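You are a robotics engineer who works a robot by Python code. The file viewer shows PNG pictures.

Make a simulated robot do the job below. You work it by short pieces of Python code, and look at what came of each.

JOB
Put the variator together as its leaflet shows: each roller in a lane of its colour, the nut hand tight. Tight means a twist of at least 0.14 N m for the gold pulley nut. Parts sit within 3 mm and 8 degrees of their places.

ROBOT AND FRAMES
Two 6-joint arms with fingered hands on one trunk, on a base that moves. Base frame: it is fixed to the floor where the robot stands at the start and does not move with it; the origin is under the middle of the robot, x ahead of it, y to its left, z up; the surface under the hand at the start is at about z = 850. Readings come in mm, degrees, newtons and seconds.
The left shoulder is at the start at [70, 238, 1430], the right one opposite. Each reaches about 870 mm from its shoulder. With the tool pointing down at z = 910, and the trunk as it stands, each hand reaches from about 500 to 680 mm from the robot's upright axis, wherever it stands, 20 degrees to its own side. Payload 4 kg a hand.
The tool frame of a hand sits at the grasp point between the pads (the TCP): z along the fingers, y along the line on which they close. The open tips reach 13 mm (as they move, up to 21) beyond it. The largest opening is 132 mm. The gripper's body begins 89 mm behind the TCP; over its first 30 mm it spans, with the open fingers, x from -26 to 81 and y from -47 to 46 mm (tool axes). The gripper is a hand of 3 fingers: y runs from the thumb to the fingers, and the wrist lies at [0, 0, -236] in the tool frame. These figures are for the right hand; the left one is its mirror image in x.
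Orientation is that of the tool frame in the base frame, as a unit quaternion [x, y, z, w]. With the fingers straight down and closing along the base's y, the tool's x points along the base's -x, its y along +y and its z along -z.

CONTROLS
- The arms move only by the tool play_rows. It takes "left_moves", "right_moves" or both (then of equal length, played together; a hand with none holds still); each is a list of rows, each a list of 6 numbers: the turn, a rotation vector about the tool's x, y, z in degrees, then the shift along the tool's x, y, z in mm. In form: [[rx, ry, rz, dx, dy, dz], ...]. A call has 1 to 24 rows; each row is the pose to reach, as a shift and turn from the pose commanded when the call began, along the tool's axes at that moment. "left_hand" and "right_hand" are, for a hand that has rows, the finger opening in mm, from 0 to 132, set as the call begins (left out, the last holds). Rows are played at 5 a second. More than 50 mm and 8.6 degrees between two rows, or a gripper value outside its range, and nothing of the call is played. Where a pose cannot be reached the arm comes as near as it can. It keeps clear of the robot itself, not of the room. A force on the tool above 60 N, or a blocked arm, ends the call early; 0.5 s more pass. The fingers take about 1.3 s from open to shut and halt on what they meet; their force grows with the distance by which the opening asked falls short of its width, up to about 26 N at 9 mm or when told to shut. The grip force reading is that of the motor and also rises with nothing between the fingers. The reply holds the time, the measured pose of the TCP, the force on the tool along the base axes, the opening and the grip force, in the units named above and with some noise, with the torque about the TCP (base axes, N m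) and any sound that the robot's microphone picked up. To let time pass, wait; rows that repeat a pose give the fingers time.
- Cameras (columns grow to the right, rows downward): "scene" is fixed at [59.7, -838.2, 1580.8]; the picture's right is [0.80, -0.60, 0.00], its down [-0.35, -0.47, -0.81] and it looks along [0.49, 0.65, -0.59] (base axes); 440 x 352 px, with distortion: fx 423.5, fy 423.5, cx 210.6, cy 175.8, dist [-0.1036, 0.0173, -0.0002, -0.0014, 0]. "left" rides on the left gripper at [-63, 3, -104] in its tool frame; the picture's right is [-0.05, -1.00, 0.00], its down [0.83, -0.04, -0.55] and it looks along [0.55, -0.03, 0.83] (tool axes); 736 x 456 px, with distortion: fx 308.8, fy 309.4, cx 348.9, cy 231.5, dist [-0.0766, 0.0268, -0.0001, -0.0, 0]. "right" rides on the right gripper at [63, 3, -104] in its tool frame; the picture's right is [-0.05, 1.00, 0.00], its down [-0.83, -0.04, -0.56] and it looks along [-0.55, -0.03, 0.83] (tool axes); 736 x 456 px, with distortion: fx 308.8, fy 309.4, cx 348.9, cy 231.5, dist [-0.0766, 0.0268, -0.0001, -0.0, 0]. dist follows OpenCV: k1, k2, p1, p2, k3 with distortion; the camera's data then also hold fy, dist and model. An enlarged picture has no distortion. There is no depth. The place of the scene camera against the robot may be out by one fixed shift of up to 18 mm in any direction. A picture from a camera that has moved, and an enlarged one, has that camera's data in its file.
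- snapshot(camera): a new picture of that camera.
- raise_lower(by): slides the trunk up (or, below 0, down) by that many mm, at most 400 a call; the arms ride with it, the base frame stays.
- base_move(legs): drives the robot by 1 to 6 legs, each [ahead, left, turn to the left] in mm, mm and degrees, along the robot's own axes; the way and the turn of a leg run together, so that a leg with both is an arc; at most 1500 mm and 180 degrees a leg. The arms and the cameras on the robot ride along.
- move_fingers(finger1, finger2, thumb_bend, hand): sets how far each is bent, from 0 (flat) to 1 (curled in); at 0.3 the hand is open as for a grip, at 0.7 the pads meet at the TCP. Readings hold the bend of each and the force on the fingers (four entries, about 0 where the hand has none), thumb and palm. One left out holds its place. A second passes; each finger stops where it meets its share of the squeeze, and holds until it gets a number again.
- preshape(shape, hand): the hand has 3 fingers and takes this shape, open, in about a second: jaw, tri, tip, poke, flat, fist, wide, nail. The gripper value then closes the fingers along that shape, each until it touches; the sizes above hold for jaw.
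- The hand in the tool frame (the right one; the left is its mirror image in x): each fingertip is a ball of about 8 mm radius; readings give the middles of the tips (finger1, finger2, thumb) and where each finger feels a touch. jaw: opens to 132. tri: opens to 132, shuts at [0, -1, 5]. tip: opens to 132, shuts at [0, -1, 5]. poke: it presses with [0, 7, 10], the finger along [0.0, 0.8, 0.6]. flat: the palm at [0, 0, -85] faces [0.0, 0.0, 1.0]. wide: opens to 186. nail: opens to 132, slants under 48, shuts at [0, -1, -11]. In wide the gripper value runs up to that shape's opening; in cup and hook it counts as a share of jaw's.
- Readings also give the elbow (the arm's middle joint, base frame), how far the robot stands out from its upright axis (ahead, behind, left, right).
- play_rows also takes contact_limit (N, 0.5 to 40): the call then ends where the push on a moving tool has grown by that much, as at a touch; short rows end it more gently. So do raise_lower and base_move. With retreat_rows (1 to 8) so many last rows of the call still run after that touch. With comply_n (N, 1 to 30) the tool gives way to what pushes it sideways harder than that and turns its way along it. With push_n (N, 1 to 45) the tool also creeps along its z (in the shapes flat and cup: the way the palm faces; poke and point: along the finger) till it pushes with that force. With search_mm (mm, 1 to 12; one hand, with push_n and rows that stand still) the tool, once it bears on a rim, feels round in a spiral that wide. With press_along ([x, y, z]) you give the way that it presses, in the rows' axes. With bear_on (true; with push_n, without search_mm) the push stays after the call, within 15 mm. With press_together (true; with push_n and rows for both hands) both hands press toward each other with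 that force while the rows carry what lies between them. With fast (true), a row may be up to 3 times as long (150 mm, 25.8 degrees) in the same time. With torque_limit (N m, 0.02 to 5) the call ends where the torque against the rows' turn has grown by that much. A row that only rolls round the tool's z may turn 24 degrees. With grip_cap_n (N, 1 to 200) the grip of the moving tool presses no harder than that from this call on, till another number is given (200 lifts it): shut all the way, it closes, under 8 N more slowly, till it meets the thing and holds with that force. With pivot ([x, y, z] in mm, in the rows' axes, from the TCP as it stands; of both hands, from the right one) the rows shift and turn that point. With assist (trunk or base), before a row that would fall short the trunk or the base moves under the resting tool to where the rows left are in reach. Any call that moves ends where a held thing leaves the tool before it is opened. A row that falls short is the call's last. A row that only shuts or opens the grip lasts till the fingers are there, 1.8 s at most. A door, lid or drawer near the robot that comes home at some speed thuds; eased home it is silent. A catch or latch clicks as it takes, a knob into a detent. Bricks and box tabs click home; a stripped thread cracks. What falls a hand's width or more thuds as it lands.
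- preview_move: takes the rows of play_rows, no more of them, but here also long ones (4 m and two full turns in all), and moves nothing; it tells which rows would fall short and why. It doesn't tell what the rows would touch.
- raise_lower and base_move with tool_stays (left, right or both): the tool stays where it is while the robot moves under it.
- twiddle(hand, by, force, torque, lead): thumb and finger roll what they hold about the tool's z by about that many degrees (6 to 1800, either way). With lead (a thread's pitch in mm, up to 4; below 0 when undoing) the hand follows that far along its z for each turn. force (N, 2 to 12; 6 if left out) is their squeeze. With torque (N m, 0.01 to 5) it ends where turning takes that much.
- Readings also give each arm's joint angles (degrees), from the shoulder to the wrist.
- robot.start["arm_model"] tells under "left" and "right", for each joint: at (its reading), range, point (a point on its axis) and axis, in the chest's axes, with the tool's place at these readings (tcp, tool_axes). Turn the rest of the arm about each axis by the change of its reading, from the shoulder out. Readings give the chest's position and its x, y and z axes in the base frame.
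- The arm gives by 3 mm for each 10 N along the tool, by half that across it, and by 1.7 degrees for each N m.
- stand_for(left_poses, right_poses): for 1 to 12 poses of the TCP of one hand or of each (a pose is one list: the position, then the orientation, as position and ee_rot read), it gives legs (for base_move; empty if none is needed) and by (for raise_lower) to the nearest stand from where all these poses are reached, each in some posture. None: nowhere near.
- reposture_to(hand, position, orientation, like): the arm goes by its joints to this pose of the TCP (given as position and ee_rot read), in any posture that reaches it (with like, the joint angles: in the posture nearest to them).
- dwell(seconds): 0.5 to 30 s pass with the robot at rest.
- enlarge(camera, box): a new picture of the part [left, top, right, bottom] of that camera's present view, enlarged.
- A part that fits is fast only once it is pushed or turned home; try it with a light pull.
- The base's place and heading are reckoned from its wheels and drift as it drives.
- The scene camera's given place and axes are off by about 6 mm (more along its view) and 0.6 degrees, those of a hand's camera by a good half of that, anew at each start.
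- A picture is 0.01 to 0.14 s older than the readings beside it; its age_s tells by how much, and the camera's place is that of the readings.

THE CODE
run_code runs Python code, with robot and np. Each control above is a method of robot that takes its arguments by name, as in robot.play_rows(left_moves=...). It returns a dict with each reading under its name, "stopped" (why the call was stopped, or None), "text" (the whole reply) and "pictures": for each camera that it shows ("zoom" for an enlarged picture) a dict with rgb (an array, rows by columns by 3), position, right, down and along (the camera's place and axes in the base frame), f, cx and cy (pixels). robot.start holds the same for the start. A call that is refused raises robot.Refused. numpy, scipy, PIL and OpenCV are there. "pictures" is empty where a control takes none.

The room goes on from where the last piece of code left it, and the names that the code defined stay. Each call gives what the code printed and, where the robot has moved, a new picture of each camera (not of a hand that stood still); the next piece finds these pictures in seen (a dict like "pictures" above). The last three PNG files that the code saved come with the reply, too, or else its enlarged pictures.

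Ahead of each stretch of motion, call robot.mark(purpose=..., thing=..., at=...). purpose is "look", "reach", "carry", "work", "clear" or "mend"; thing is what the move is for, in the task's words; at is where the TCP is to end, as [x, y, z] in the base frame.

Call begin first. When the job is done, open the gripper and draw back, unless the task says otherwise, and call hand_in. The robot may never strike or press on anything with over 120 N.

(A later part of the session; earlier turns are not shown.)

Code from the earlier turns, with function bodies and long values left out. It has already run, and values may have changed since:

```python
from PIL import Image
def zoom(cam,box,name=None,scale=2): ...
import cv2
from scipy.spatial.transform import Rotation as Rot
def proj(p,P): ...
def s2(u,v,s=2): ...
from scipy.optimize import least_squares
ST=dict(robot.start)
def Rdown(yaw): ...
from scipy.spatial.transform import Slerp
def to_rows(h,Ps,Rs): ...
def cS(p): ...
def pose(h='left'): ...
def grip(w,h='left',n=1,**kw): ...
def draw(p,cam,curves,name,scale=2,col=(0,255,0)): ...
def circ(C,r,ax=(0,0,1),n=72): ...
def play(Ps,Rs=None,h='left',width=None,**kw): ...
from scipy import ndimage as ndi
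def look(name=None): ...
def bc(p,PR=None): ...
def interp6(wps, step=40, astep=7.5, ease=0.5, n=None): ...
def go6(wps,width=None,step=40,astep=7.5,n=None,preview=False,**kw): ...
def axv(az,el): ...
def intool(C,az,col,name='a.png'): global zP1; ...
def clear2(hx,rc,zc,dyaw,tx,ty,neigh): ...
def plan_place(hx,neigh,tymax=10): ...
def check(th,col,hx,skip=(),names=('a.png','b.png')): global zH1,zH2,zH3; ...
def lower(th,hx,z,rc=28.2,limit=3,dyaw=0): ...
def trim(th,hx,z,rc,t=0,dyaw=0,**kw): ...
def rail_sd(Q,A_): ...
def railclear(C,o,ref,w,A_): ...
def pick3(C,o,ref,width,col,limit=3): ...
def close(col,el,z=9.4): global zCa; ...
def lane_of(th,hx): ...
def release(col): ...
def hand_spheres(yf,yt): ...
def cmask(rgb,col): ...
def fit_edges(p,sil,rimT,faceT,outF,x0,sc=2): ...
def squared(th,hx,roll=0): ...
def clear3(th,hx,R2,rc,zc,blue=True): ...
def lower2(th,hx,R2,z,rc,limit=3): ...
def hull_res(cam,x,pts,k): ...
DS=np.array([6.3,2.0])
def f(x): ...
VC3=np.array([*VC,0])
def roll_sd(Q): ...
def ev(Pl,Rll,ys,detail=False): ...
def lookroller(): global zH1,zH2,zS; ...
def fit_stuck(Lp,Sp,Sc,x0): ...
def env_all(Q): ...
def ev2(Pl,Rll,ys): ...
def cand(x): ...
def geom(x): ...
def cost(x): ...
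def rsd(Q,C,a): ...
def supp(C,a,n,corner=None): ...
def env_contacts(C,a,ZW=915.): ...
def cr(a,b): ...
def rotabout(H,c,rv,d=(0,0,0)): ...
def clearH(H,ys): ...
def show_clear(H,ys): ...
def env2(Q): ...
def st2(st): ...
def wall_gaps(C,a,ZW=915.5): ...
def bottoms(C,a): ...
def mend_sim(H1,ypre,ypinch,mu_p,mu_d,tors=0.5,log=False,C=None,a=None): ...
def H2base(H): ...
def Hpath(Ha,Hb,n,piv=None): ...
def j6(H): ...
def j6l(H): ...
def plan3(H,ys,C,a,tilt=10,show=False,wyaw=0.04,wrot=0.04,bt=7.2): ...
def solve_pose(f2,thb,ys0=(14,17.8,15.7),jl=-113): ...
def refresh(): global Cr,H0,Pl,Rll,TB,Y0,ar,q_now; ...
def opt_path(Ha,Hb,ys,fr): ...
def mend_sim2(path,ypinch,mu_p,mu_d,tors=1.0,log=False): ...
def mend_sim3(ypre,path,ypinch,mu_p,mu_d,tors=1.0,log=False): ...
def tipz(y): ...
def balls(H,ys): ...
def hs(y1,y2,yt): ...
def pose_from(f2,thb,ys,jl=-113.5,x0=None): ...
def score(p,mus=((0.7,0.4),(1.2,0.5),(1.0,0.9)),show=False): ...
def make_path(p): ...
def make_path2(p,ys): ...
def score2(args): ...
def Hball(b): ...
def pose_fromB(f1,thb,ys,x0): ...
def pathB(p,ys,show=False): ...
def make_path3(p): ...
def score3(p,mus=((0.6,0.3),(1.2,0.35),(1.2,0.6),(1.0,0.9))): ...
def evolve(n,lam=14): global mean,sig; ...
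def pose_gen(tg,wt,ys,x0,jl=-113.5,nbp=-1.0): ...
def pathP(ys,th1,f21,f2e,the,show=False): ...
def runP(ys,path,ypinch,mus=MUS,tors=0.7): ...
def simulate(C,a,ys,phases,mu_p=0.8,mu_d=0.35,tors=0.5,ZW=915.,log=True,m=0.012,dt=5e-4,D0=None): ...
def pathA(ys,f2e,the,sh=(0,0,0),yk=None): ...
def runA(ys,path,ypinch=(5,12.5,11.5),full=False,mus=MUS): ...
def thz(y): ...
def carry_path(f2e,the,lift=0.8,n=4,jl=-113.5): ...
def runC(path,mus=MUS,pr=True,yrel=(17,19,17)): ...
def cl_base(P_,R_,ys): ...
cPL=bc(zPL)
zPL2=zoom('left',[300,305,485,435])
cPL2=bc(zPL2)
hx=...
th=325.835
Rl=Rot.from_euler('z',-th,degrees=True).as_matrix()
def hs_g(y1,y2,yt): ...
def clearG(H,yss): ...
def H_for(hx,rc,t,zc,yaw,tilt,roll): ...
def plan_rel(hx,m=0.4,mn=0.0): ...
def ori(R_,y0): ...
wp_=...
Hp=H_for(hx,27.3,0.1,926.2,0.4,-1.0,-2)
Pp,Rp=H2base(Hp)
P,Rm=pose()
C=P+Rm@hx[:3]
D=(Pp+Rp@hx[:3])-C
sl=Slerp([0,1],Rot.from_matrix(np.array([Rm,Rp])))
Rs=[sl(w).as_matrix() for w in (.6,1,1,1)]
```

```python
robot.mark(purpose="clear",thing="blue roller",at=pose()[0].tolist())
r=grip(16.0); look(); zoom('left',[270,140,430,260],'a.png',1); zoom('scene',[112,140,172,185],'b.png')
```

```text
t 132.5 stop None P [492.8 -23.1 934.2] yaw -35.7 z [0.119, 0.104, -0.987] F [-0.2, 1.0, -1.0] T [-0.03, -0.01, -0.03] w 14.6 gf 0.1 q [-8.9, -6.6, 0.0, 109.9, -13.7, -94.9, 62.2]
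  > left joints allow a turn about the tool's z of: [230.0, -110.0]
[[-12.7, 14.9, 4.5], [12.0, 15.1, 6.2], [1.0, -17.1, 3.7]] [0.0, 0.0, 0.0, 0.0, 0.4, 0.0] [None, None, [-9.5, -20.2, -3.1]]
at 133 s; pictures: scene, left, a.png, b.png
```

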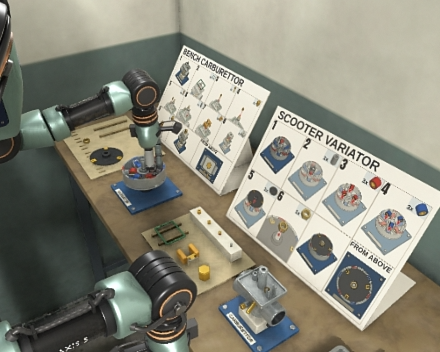

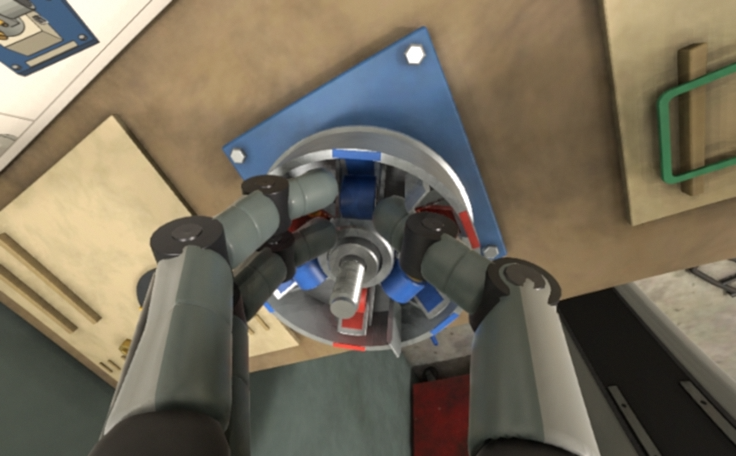

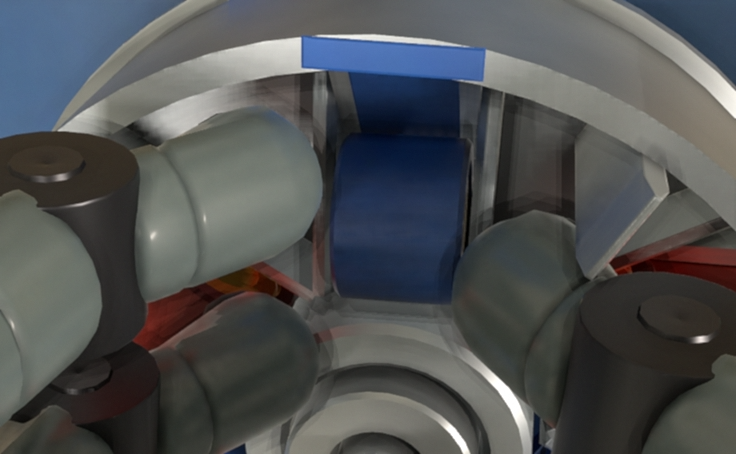

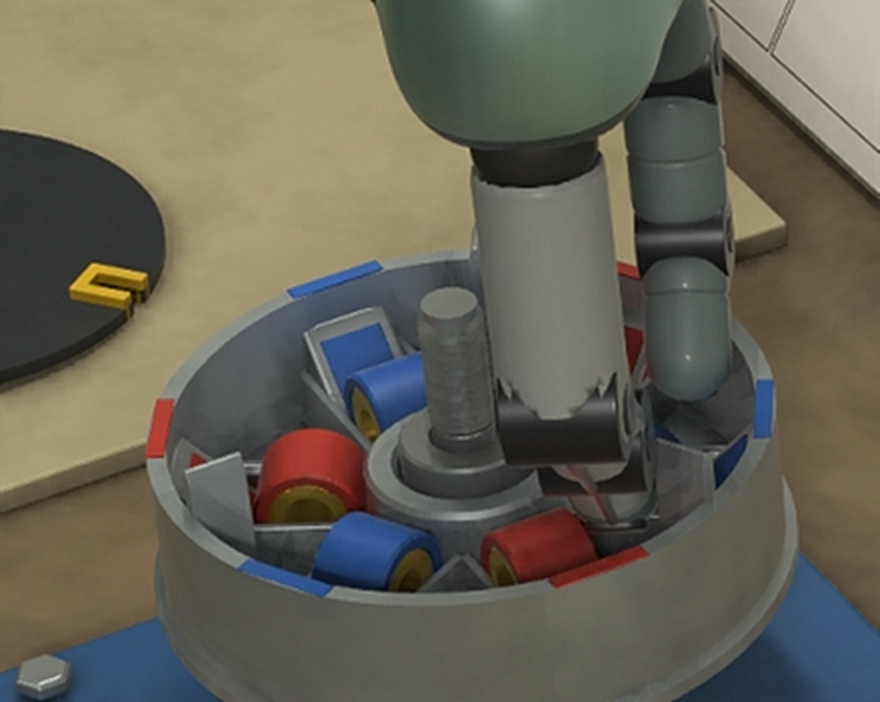

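```python
zPS=zoom('scene',[82,138,128,175],'a.png',1)
zz=zoom('scene',[228,180,345,275],'b.png',2)
Image.fromarray(zPL2['rgb']).resize((1472,908),Image.LANCZOS).save('c.png'); print(zPL2['rgb'].shape,zPS['rgb'].shape,DS)
```

```text
(454, 736, 3) (351, 440, 3) [6.3 2. ]
at 133 s; pictures: a.png, b.png, c.png
```

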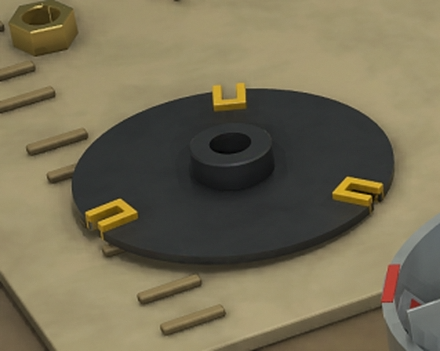

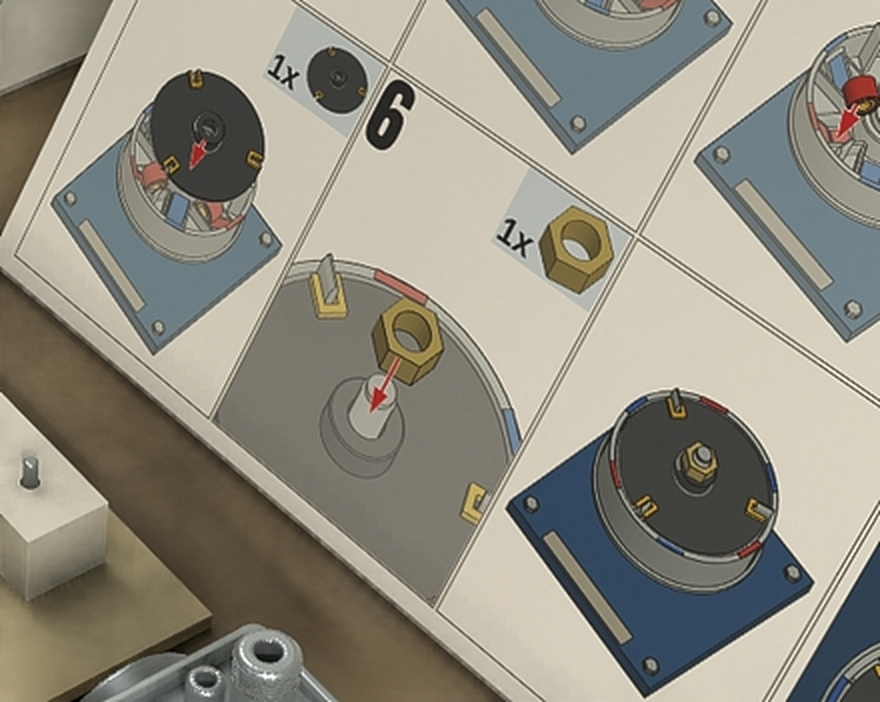

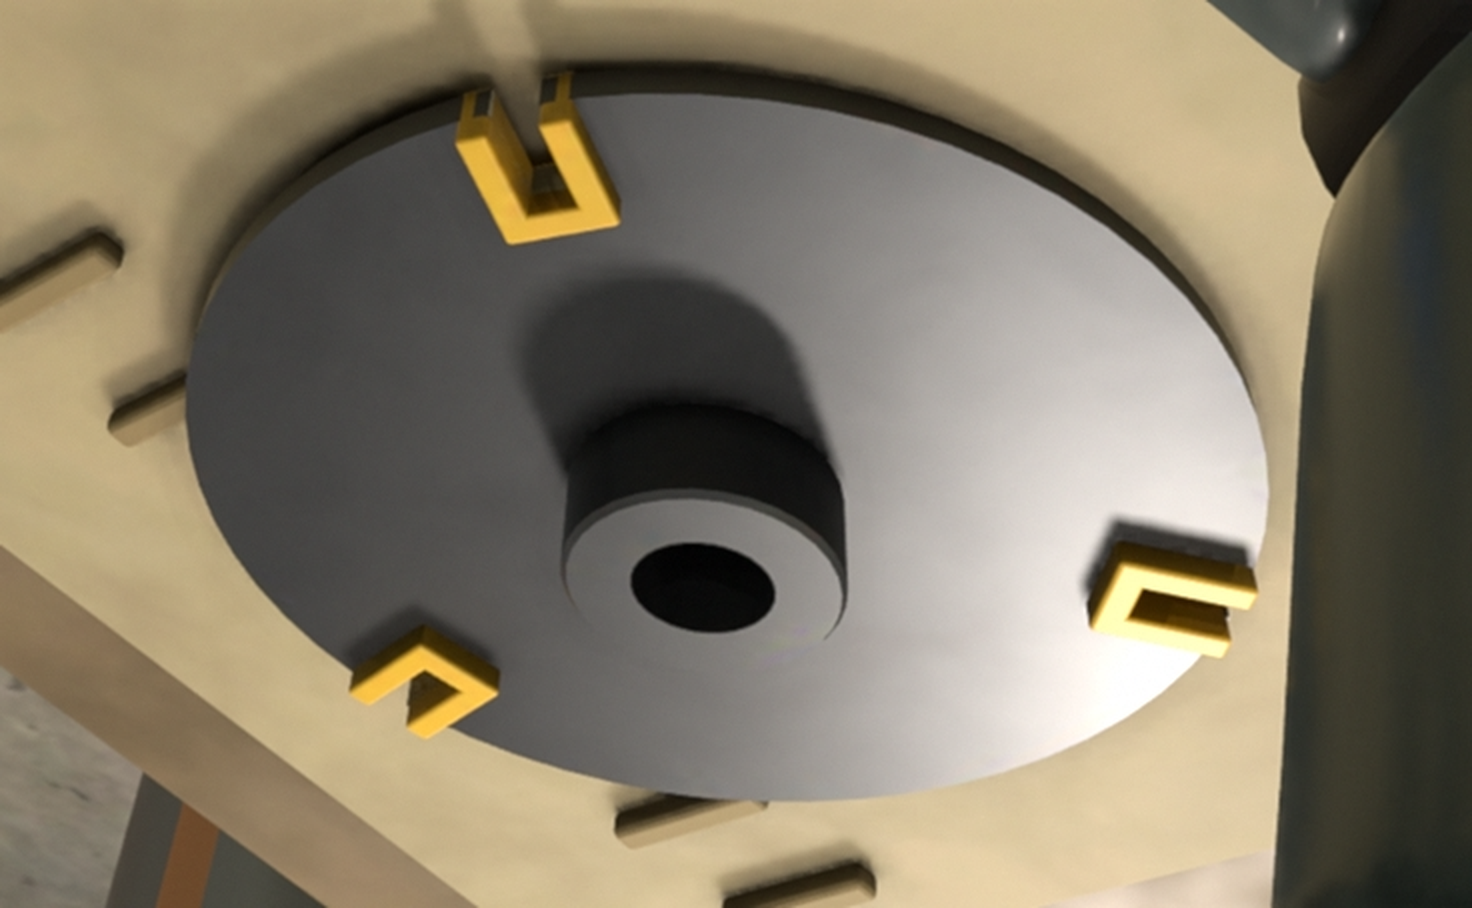

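```python
V1=dict(disc=[(194,420),(215,320),(330,170),(620,86),(800,100),(1000,165),(1180,305),(1243,480),(1130,705),(780,820),(500,772),(300,648)],
 top=[(566,570),(600,512),(690,487),(780,508),(832,580)],bore=[(628,574),(695,532),(767,583),(705,626)],base=[(580,445),(690,403),(800,440),(828,475)],
 sl={0:dict(i=[(516,238),(624,215)],o=[(467,130),(580,105)],s=[(533,208),(584,198)]),-1:dict(i=[(1103,560),(1072,628)],o=[(1232,585),(1200,657)],s=[(1122,587),(1108,618)]),1:dict(i=[(425,655),(496,703)],o=[(348,706),(422,755)],s=[(425,682),(459,705)])})
V2=dict(disc=[(186,400),(205,318),(310,188),(620,93),(800,103),(1000,160),(1180,280),(1268,490),(1150,695),(800,800),(520,757),(290,620),(205,510)],
 top=[(567,575),(600,522),(690,499),(790,520),(842,592)],bore=[(631,580),(695,543),(775,593),(712,632)],base=[(575,450),(690,404),(800,435),(838,478)],
 sl={0:dict(i=[(510,245),(620,226)],o=[(457,143),(570,118)],s=[(525,216),(578,208)]),-1:dict(i=[(1123,560),(1090,629)],o=[(1256,587),(1224,657)],s=[(1141,588),(1126,620)]),1:dict(i=[(428,643),(499,693)],o=[(350,692),(426,739)],s=[(428,670),(462,694)])})
V3=dict(disc=[(72,188),(100,135),(200,92),(290,88),(370,113),(395,160),(300,243),(200,256)],top=[(190,147),(230,124),(272,143),(232,165)],bore=[(209,145),(251,142)],base=[(232,191)],
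 sl={0:dict(i=[(213,101),(246,99)]),-1:dict(i=[(333,191),(347,177)]),1:dict(i=[(120,198),(138,212)])})
def plate_frame(x): return np.array(x[:3]),Rot.from_euler('xy',x[3:5],degrees=True).as_matrix()@Rot.from_euler('z',x[5],degrees=True).as_matrix()
def plate_curves(O,Rp_,g,n=360):
    n_=Rp_[:,2]; return dict(disc=circ(O,g[0],n_,n),top=circ(O+n_*g[2],g[1]-0.6,n_,n),bore=circ(O+n_*g[2],g[3],n_,n),base=circ(O,g[1],n_,n))
def slide_pts(O,Rp_,g,k,kind):
    r_,w_={'i':(g[5],g[7]),'o':(g[6],g[7]),'s':(g[9],g[8])}[kind]; Rk=Rp_@Rot.from_euler('z',120*k,degrees=True).as_matrix()
    return np.array([O+Rk@[r_,s*w_,g[4]] for s in(-1,1)])
def plate_res(cam,V,O,Rp_,g,sc=2):
    k=cam['f']/((O-cam['position'])@cam['along']); cv=plate_curves(O,Rp_,g,720); S2=(lambda u:np.array(s2(*u))) if sc==2 else (lambda u:np.array(u,float)); r=[]
    for nm in cv:
        if V.get(nm):
            uv=proj(cam,cv[nm]); Hh=uv.astype(np.float32).reshape(-1,1,2); r+=[cv2.pointPolygonTest(Hh,tuple(map(float,S2(u))),True)/k for u in V[nm]]
    for j,d in V['sl'].items():
        for kind,us in d.items():
            uv=proj(cam,slide_pts(O,Rp_,g,j,kind))
            for u in us: e=uv-S2(u); r+=list(e[np.argmin((e**2).sum(1))]/k)
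    return np.array(r)
cS3=dict(cS(zPS))
def shifted(c,d): q=dict(c); q['position']=c['position']+d; return q
def f(x):
    O,Rp_=plate_frame(x); g=x[6:16]
    return np.r_[plate_res(shifted(cPL,x[16:19]),V1,O,Rp_,g)/.15,plate_res(shifted(cPL2,x[19:22]),V2,O,Rp_,g)/.15,plate_res(shifted(cS3,x[22:25]),V3,O,Rp_,g,1)/.4,x[16:25]/1.0,(x[2]-861)/1.5]
x0=np.r_[456.8,207.7,861,0,0,66,51,13,10,6.5,3,38,52,5,2.3,41,np.zeros(9)]
s=least_squares(f,x0,loss='soft_l1',diff_step=None,x_scale=1,jac=lambda x:np.array([(f(x+0.02*np.eye(25)[i])-f(x-0.02*np.eye(25)[i]))/0.04 for i in range(25)]).T,max_nfev=20); XP=s.x; print(XP.round(2),np.median(np.abs(s.fun)))
O,Rp_=plate_frame(XP); GP=XP[6:16]
def plate_draw(p,cam,O,Rp_,name,sc=2):
    draw(p,cam,list(plate_curves(O,Rp_,GP).values())+[np.vstack([slide_pts(O,Rp_,GP,k,'o')[:1],slide_pts(O,Rp_,GP,k,'i'),slide_pts(O,Rp_,GP,k,'o')[1:]]) for k in(0,1,2)]+[slide_pts(O,Rp_,GP,k,'s') for k in (0,1,2)],name,sc)
plate_draw(zPL2,shifted(cPL2,XP[19:22]),O,Rp_,'a.png'); plate_draw(zPS,shifted(cS3,XP[22:25]),O,Rp_,'b.png')
```

```text
[454.91 206.76 860.72   0.39   2.25  65.87  50.89  12.96  10.06   6.5    2.33  37.85  50.45   5.17   2.38  40.67   0.57  -0.39  -0.05   0.15   0.08   0.45
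  -0.85   0.29  -0.25] 0.6608006308364363
at 133 s; pictures: a.png, b.png
```

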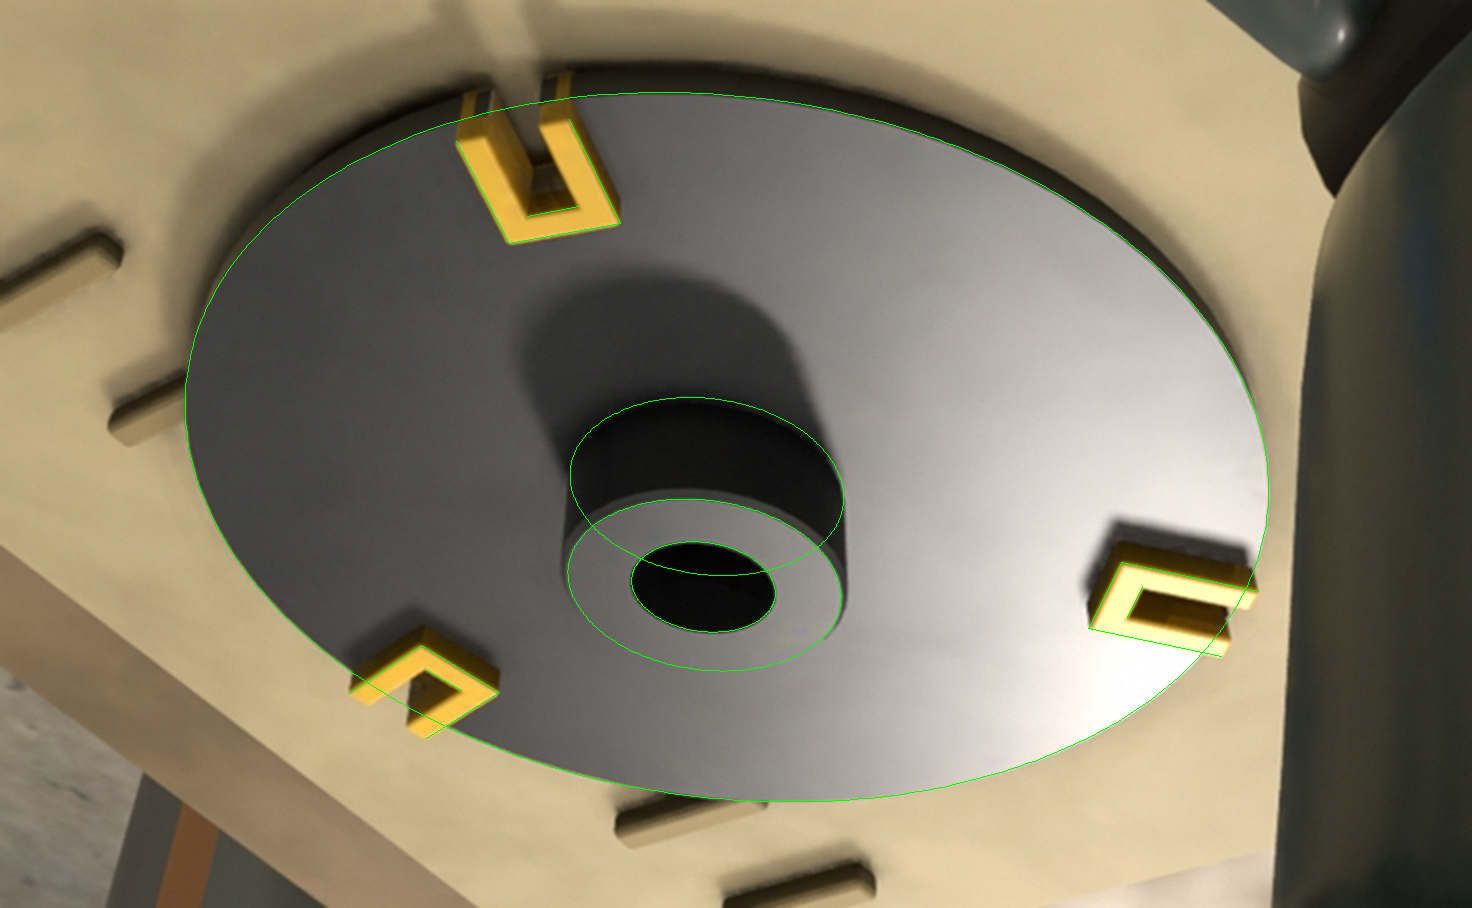

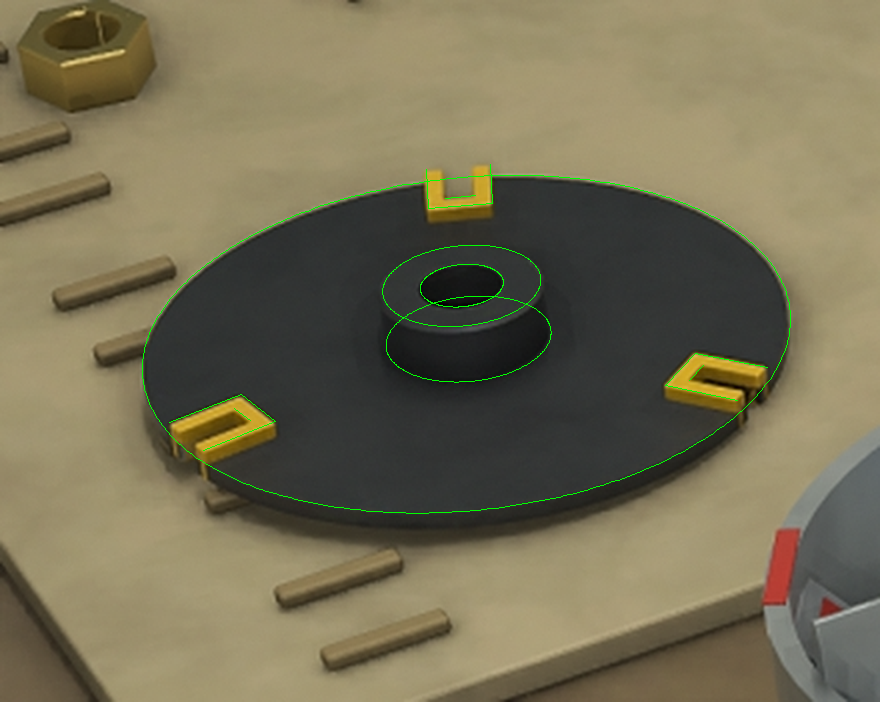

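```python
def R_on(n,yaw):
    v=np.cross([0,0,1.],n); return Rot.from_rotvec(v/np.linalg.norm(v)*np.arcsin(np.linalg.norm(v))).as_matrix()@Rdown(yaw)
nP=Rp_[:,2]; Rg=R_on(nP,-54.1); og=ori(Rg,-54.1); PREF=np.array([0,1.9,13.8]); Tg=O-Rg@PREF; print(og,Tg)
P=pose()[0]; o0=ori(pose()[1],-35.7); inw=-np.array([np.cos(np.radians(th)),np.sin(np.radians(th)),0])
w1=[(P+inw*0.8+[0,0,10],o0),(P+[0,1,26],(-36,-6,-1)),(P+[-2,10,44],(-38,-3,0))]
w2=[((478,70,972),(-44,-1,0)),((459,185,935),(-52,og[1],og[2])),(Tg+[0,0,28],og)]
Ps,Rs=interp6(w1+w2,step=30)
for P_,R_ in zip(Ps[:6],Rs[:6]):
    H=(Rl@(P_-VC3),Rl@R_); print(P_.round(0),{k:np.round(v,1).tolist() for k,v in clearG(H,[(15,15,17)]).items() if v.min()<6},'open',{k:np.round(v,1).tolist() for k,v in clearG(H,[(25,25,26)]).items() if v.min()<6})
okp=go6(w1+w2,step=30,preview=True)
```

```text
(np.float64(-54.0772786106866), np.float64(1.593369575755561), np.float64(1.6338552386208878)) [453.92 205.55 874.56]
[492. -22. 948.] {'rib': [28.2, 34.4, 2.3]} open {'rib': [38.2, 43.2, 1.4]}
[491. -16. 976.] {} open {}
[486.  13. 977.] {} open {}
[482.  42. 975.] {} open {}
[478.  71. 972.] {} open {}
[473. 100. 967.] {} open {}
11 every row is in reach
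at 133 s; pictures: scene
```

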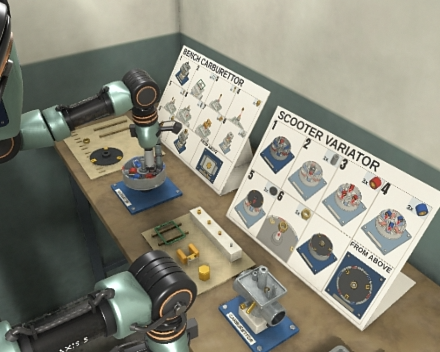

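```python
robot.mark(purpose='clear',thing='blue roller',at=(P+[0,1,27]).tolist())
r=go6([(P+inw*0.8+[0,0,9],o0),(P+[0,1,27],(-36,-6,-1))],step=14)
if r['stopped'] is None:
    robot.mark(purpose='reach',thing='ramp plate',at=Tg.tolist())
    r=go6([(P+[3,14,44],(-38,-3,0)),((487,70,975),(-44,-1,0)),((459,185,935),(-52,og[1],og[2])),(Tg+[0,0,28],og)],step=30,width=34)
    look(); zQ1=zoom('left',[235,100,475,290],'a.png',2); zoom('scene',[112,140,172,185],'b.png')
    plate_draw(zQ1,bc(zQ1),O,Rp_,'c.png')
```

```text
t 133.7 stop None P [492.1 -21.7 963.2] yaw -35.7 z [0.083, 0.068, -0.994] F [0.5, -0.3, -0.5] T [-0.01, 0.0, -0.01] w 16.1 gf 0.0 q [-6.7, -4.3, 0.0, 113.4, -9.2, -102.6, 62.6]
  > left joints allow a turn about the tool's z of: [230.0, -110.0]
t 136.6 stop None P [457.4 206.2 901.8] yaw -53.9 z [-0.046, 0.006, -0.999] F [-0.1, -0.4, -0.1] T [0.02, -0.02, 0.03] w 33.7 gf 0.1 q [-21.2, 46.6, 0.0, 98.8, 44.9, -77.5, 53.9]
  > left joints allow a turn about the tool's z of: [220.0, -110.0]
at 137 s; pictures: scene, left, a.png, b.png, c.png
```

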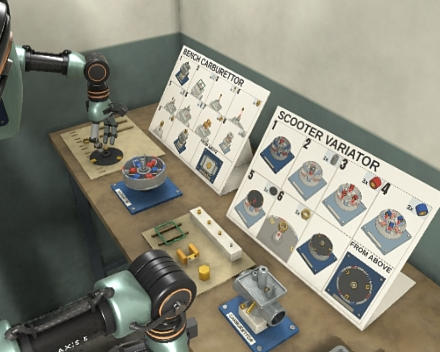

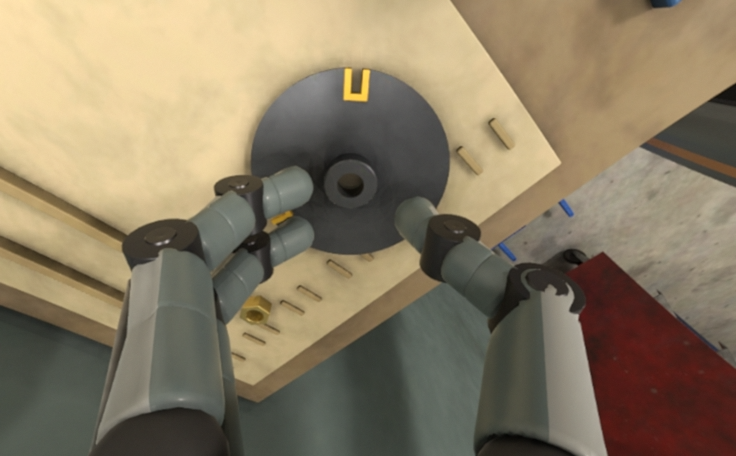

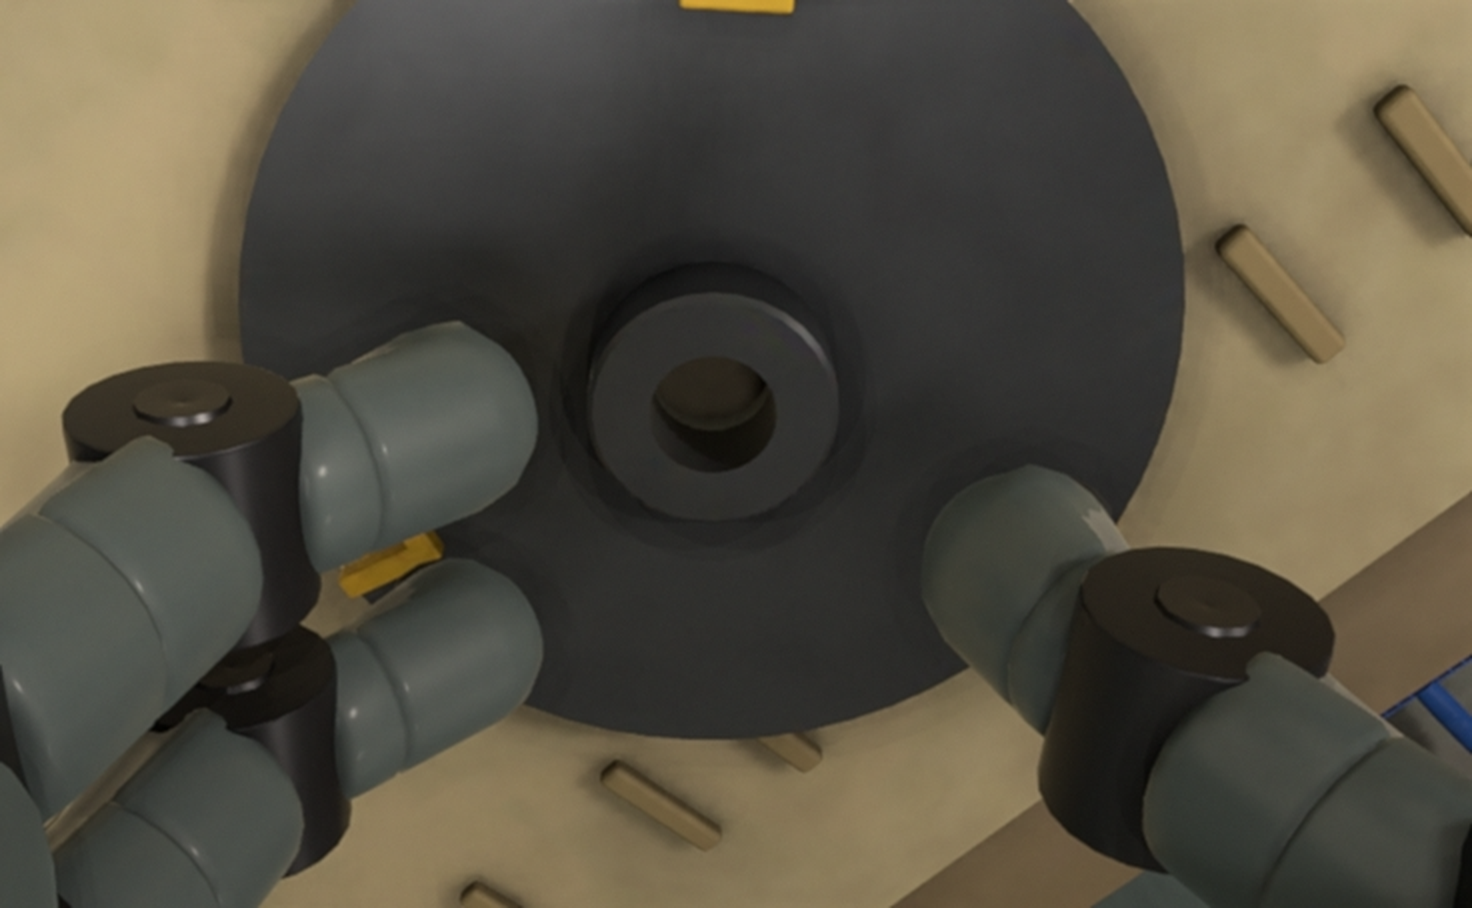

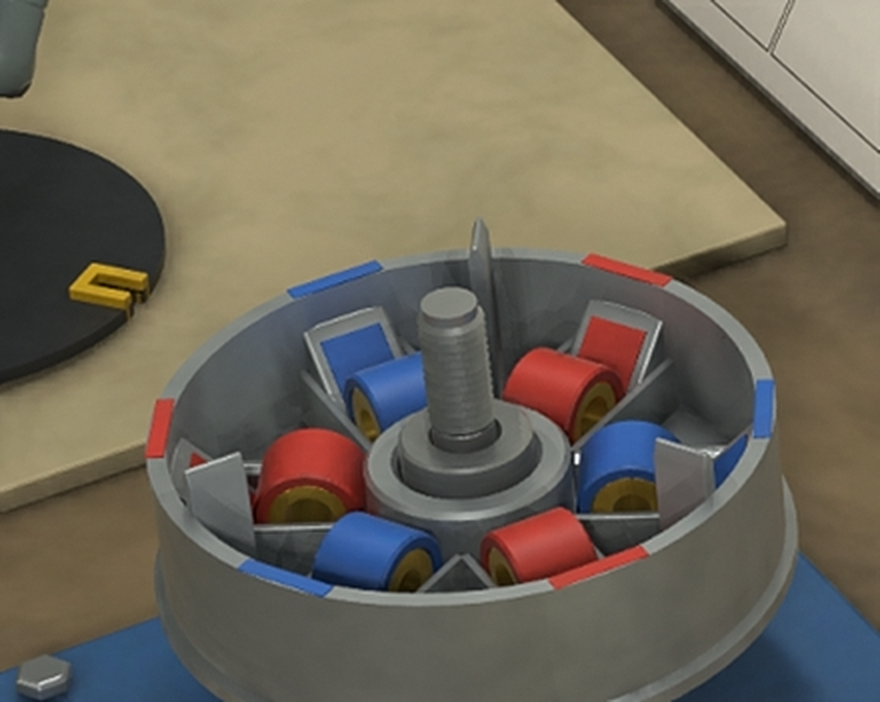

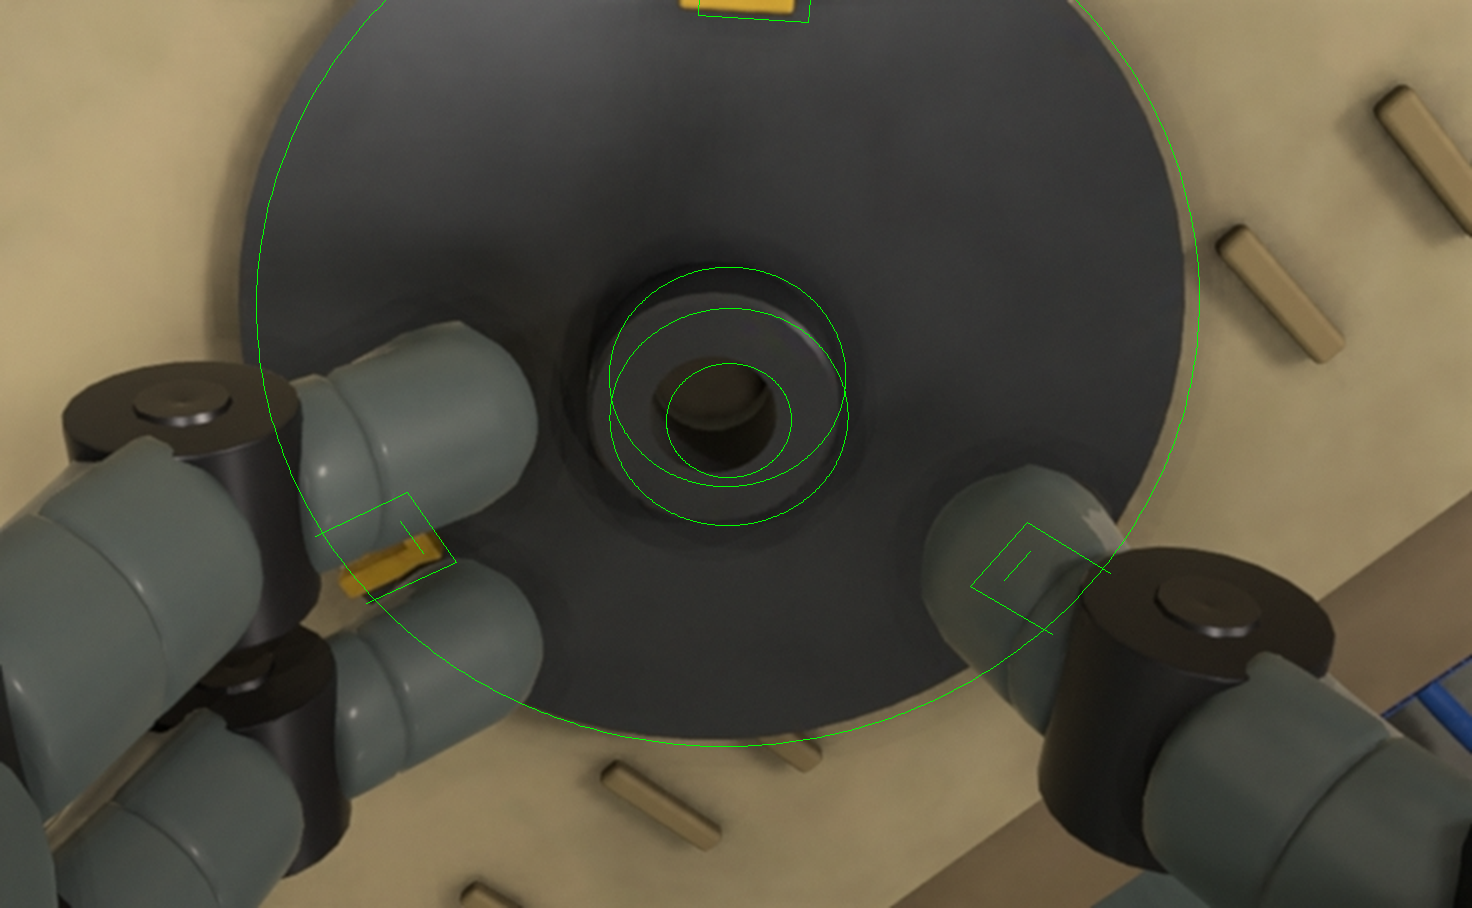

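```python
def fit_plate(p,cam,O,Rp_,show=None,prior_tilt=None,ks=(4,2,1),disc=True):
    im=ndi.gaussian_filter(p['rgb'].astype(float),(.7,.7,0)); L=np.log(im.mean(2)+15); Y=(im[...,0]+im[...,1]-2*im[...,2])/(im.sum(2)+20)*2+L*0.5; H,W=L.shape
    sc=cam['f']/((O-cam['position'])@cam['along']); x=np.zeros(6); g=GP
    PR=lambda x:(O+x[:3],Rot.from_rotvec(np.radians(x[3:])).as_matrix()@Rp_)
    M=[]  # point, outward direction (plate frame), map, sign, weight
    for a in np.radians(np.arange(0,360,4)):
        d=np.array([np.cos(a),np.sin(a),0])
        if disc and abs((np.degrees(a)+60)%120-60)>9: M.append((d*g[0],d,L,1,1))
    for a in np.radians(np.arange(0,360,10)):
        d=np.array([np.cos(a),np.sin(a),0]); M.append((d*g[3]+[0,0,g[2]],d,L,1,.7))
    for k in range(3):
        Rk=Rot.from_euler('z',120*k,degrees=True).as_matrix()
        for s in(-1,1):
            for r_ in np.linspace(39.5,48.5,7): M.append((Rk@[r_,s*g[7],g[4]],Rk@[0,s,0.],Y,-1,1))
        for t in np.linspace(-3.5,3.5,5): M.append((Rk@[g[5],t,g[4]],Rk@[-1.,0,0],Y,-1,.6))
    for k in ks:
        O1,R1=PR(x); A=[];B=[];N=[];Wt=[]; ts=np.arange(-k*sc,k*sc+.01,.25)
        for X,d,mp_,sg,w in M:
            tg=np.cross([0,0,1.],d); uv,u2,u3=proj(cam,[O1+R1@X,O1+R1@(X+.2*tg),O1+R1@(X+.2*d)]); e=(u2-uv)/np.linalg.norm(u2-uv); n=np.array([e[1],-e[0]]); n*=np.sign(n@(u3-uv))
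            if not(k*sc<uv[0]<W-k*sc and k*sc<uv[1]<H-k*sc): continue
            xy=uv+ts[:,None]*n; pr=ndi.map_coordinates(mp_,[xy[:,1],xy[:,0]],order=1); gr=sg*np.gradient(pr)*4; j=np.argmax(gr)
            if gr[j]>(0.05 if mp_ is L else 0.15) and 0<j<len(ts)-1: A.append(X);B.append(xy[j]);N.append(n);Wt.append(w)
        A,B,N,Wt=map(np.array,(A,B,N,Wt))
        def fr(x): O1,R1=PR(x); return np.r_[((proj(cam,O1+A@R1.T)-B)*N).sum(1)/sc/0.12*Wt,x[:3]/4,x[3:5]/(prior_tilt or 3),x[5]/3]
        s=least_squares(fr,x,loss='cauchy',f_scale=1.2); x=s.x
    print('plate n',len(A),'med',round(float(np.median(np.abs(s.fun[:-6])))*.12,3),'corr',x.round(2))
    if show: plate_draw(p,cam,*PR(x),show)
    return PR(x)
zQ2=zoom('left',[190,55,515,270]); O2,R2_=fit_plate(zQ2,bc(zQ2),O+[1.5,1,0],Rp_,'a.png',prior_tilt=0.3); print(O2,R2_[:,2],np.degrees(np.arctan2(R2_[1,0],R2_[0,0])))
P,Rm=pose(); print('in tool',Rm.T@(O2-P))
zN2=zoom('left',[225,285,295,335],'b.png',1); cN2=bc(zN2)
```

```text
plate n 118 med 0.063 corr [ 0.4  -0.55 -0.19 -0.21 -0.51  0.36]
[456.81 207.21 860.53] [ 0.03 -0.    1.  ] 66.22698207507575
in tool [-0.91  2.07 41.2 ]
at 137 s; pictures: a.png, b.png
```

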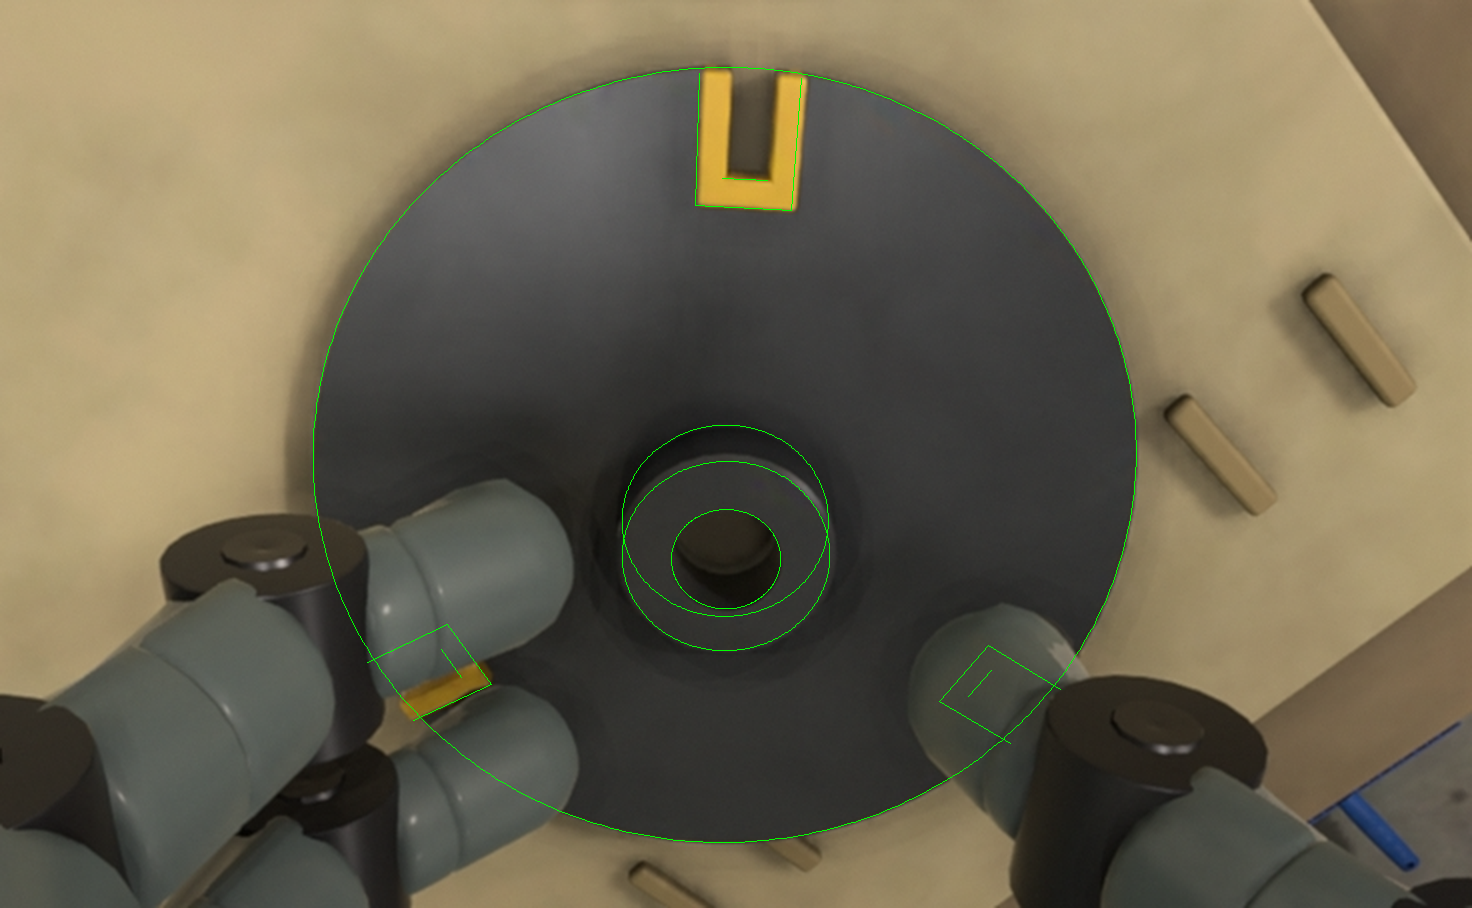

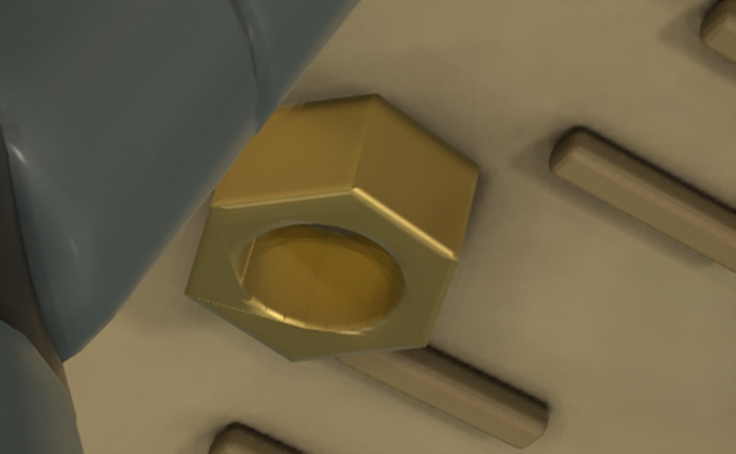

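```python
nP=(R2_[:,2]+Rp_[:,2]); nP/=np.linalg.norm(nP); Rg=R_on(nP,-53.9); og=ori(Rg,-53.9); Tg=O2-Rg@np.array([0.2,1.9,13.0]); P=pose()[0]; print(Tg)
robot.mark(purpose='reach',thing='ramp plate',at=Tg.tolist())
r=go6([(np.r_[Tg[:2],Tg[2]+(P[2]-Tg[2])*.6],og),(Tg,og)],step=7,astep=4,contact_limit=2.5)
look(); zQ2=zoom('left',[180,55,525,300]); O3,R3=fit_plate(zQ2,bc(zQ2),O2,R2_,'a.png',prior_tilt=0.5)
P,Rm=pose(); print('in tool',Rm.T@(O3-P),Rm.T@R3[:,2],ST.get('left_touch'),ST['left_finger forces'],ST['left_fingertips']); zz=zoom('scene',[88,138,122,165],'b.png')
```

```text
[455.85 205.87 873.56]
t 138.7 stop stopped in row 6 (left hand): the force on the tool changed by as much as was asked; the commanded pose now lies on the row's line, as far along as the tool got P [455.3 204.7 876.1] yaw -53.9 z [-0.033, 0.006, -0.999] F [0.1, 0.1, 0.3] T [0.0, 0.03, 0.0] w 34.2 gf 0.0 q [-19.7, 41.7, 0.0, 94.7, 40.7, -75.7, 50.6]
  > left joints allow a turn about the tool's z of: [220.0, -120.0]
  > stopped in row 6 (left hand): the force on the tool changed by as much as was asked; the commanded pose now lies on the row's line, as far along as the tool got
plate n 120 med 0.052 corr [-0.38 -0.12  0.86 -0.27  0.05 -0.85]
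in tool [ 1.41  3.1  14.35] [ 0.01  0.   -1.  ] None [0.0, 0.0, 0.1, 0.0, 0.1, 0.1] [[-11.9, 25.5, 5.0], [12.0, 25.0, 4.8], [-0.4, -25.9, 4.1]]
at 139 s; pictures: scene, left, a.png, b.png
```

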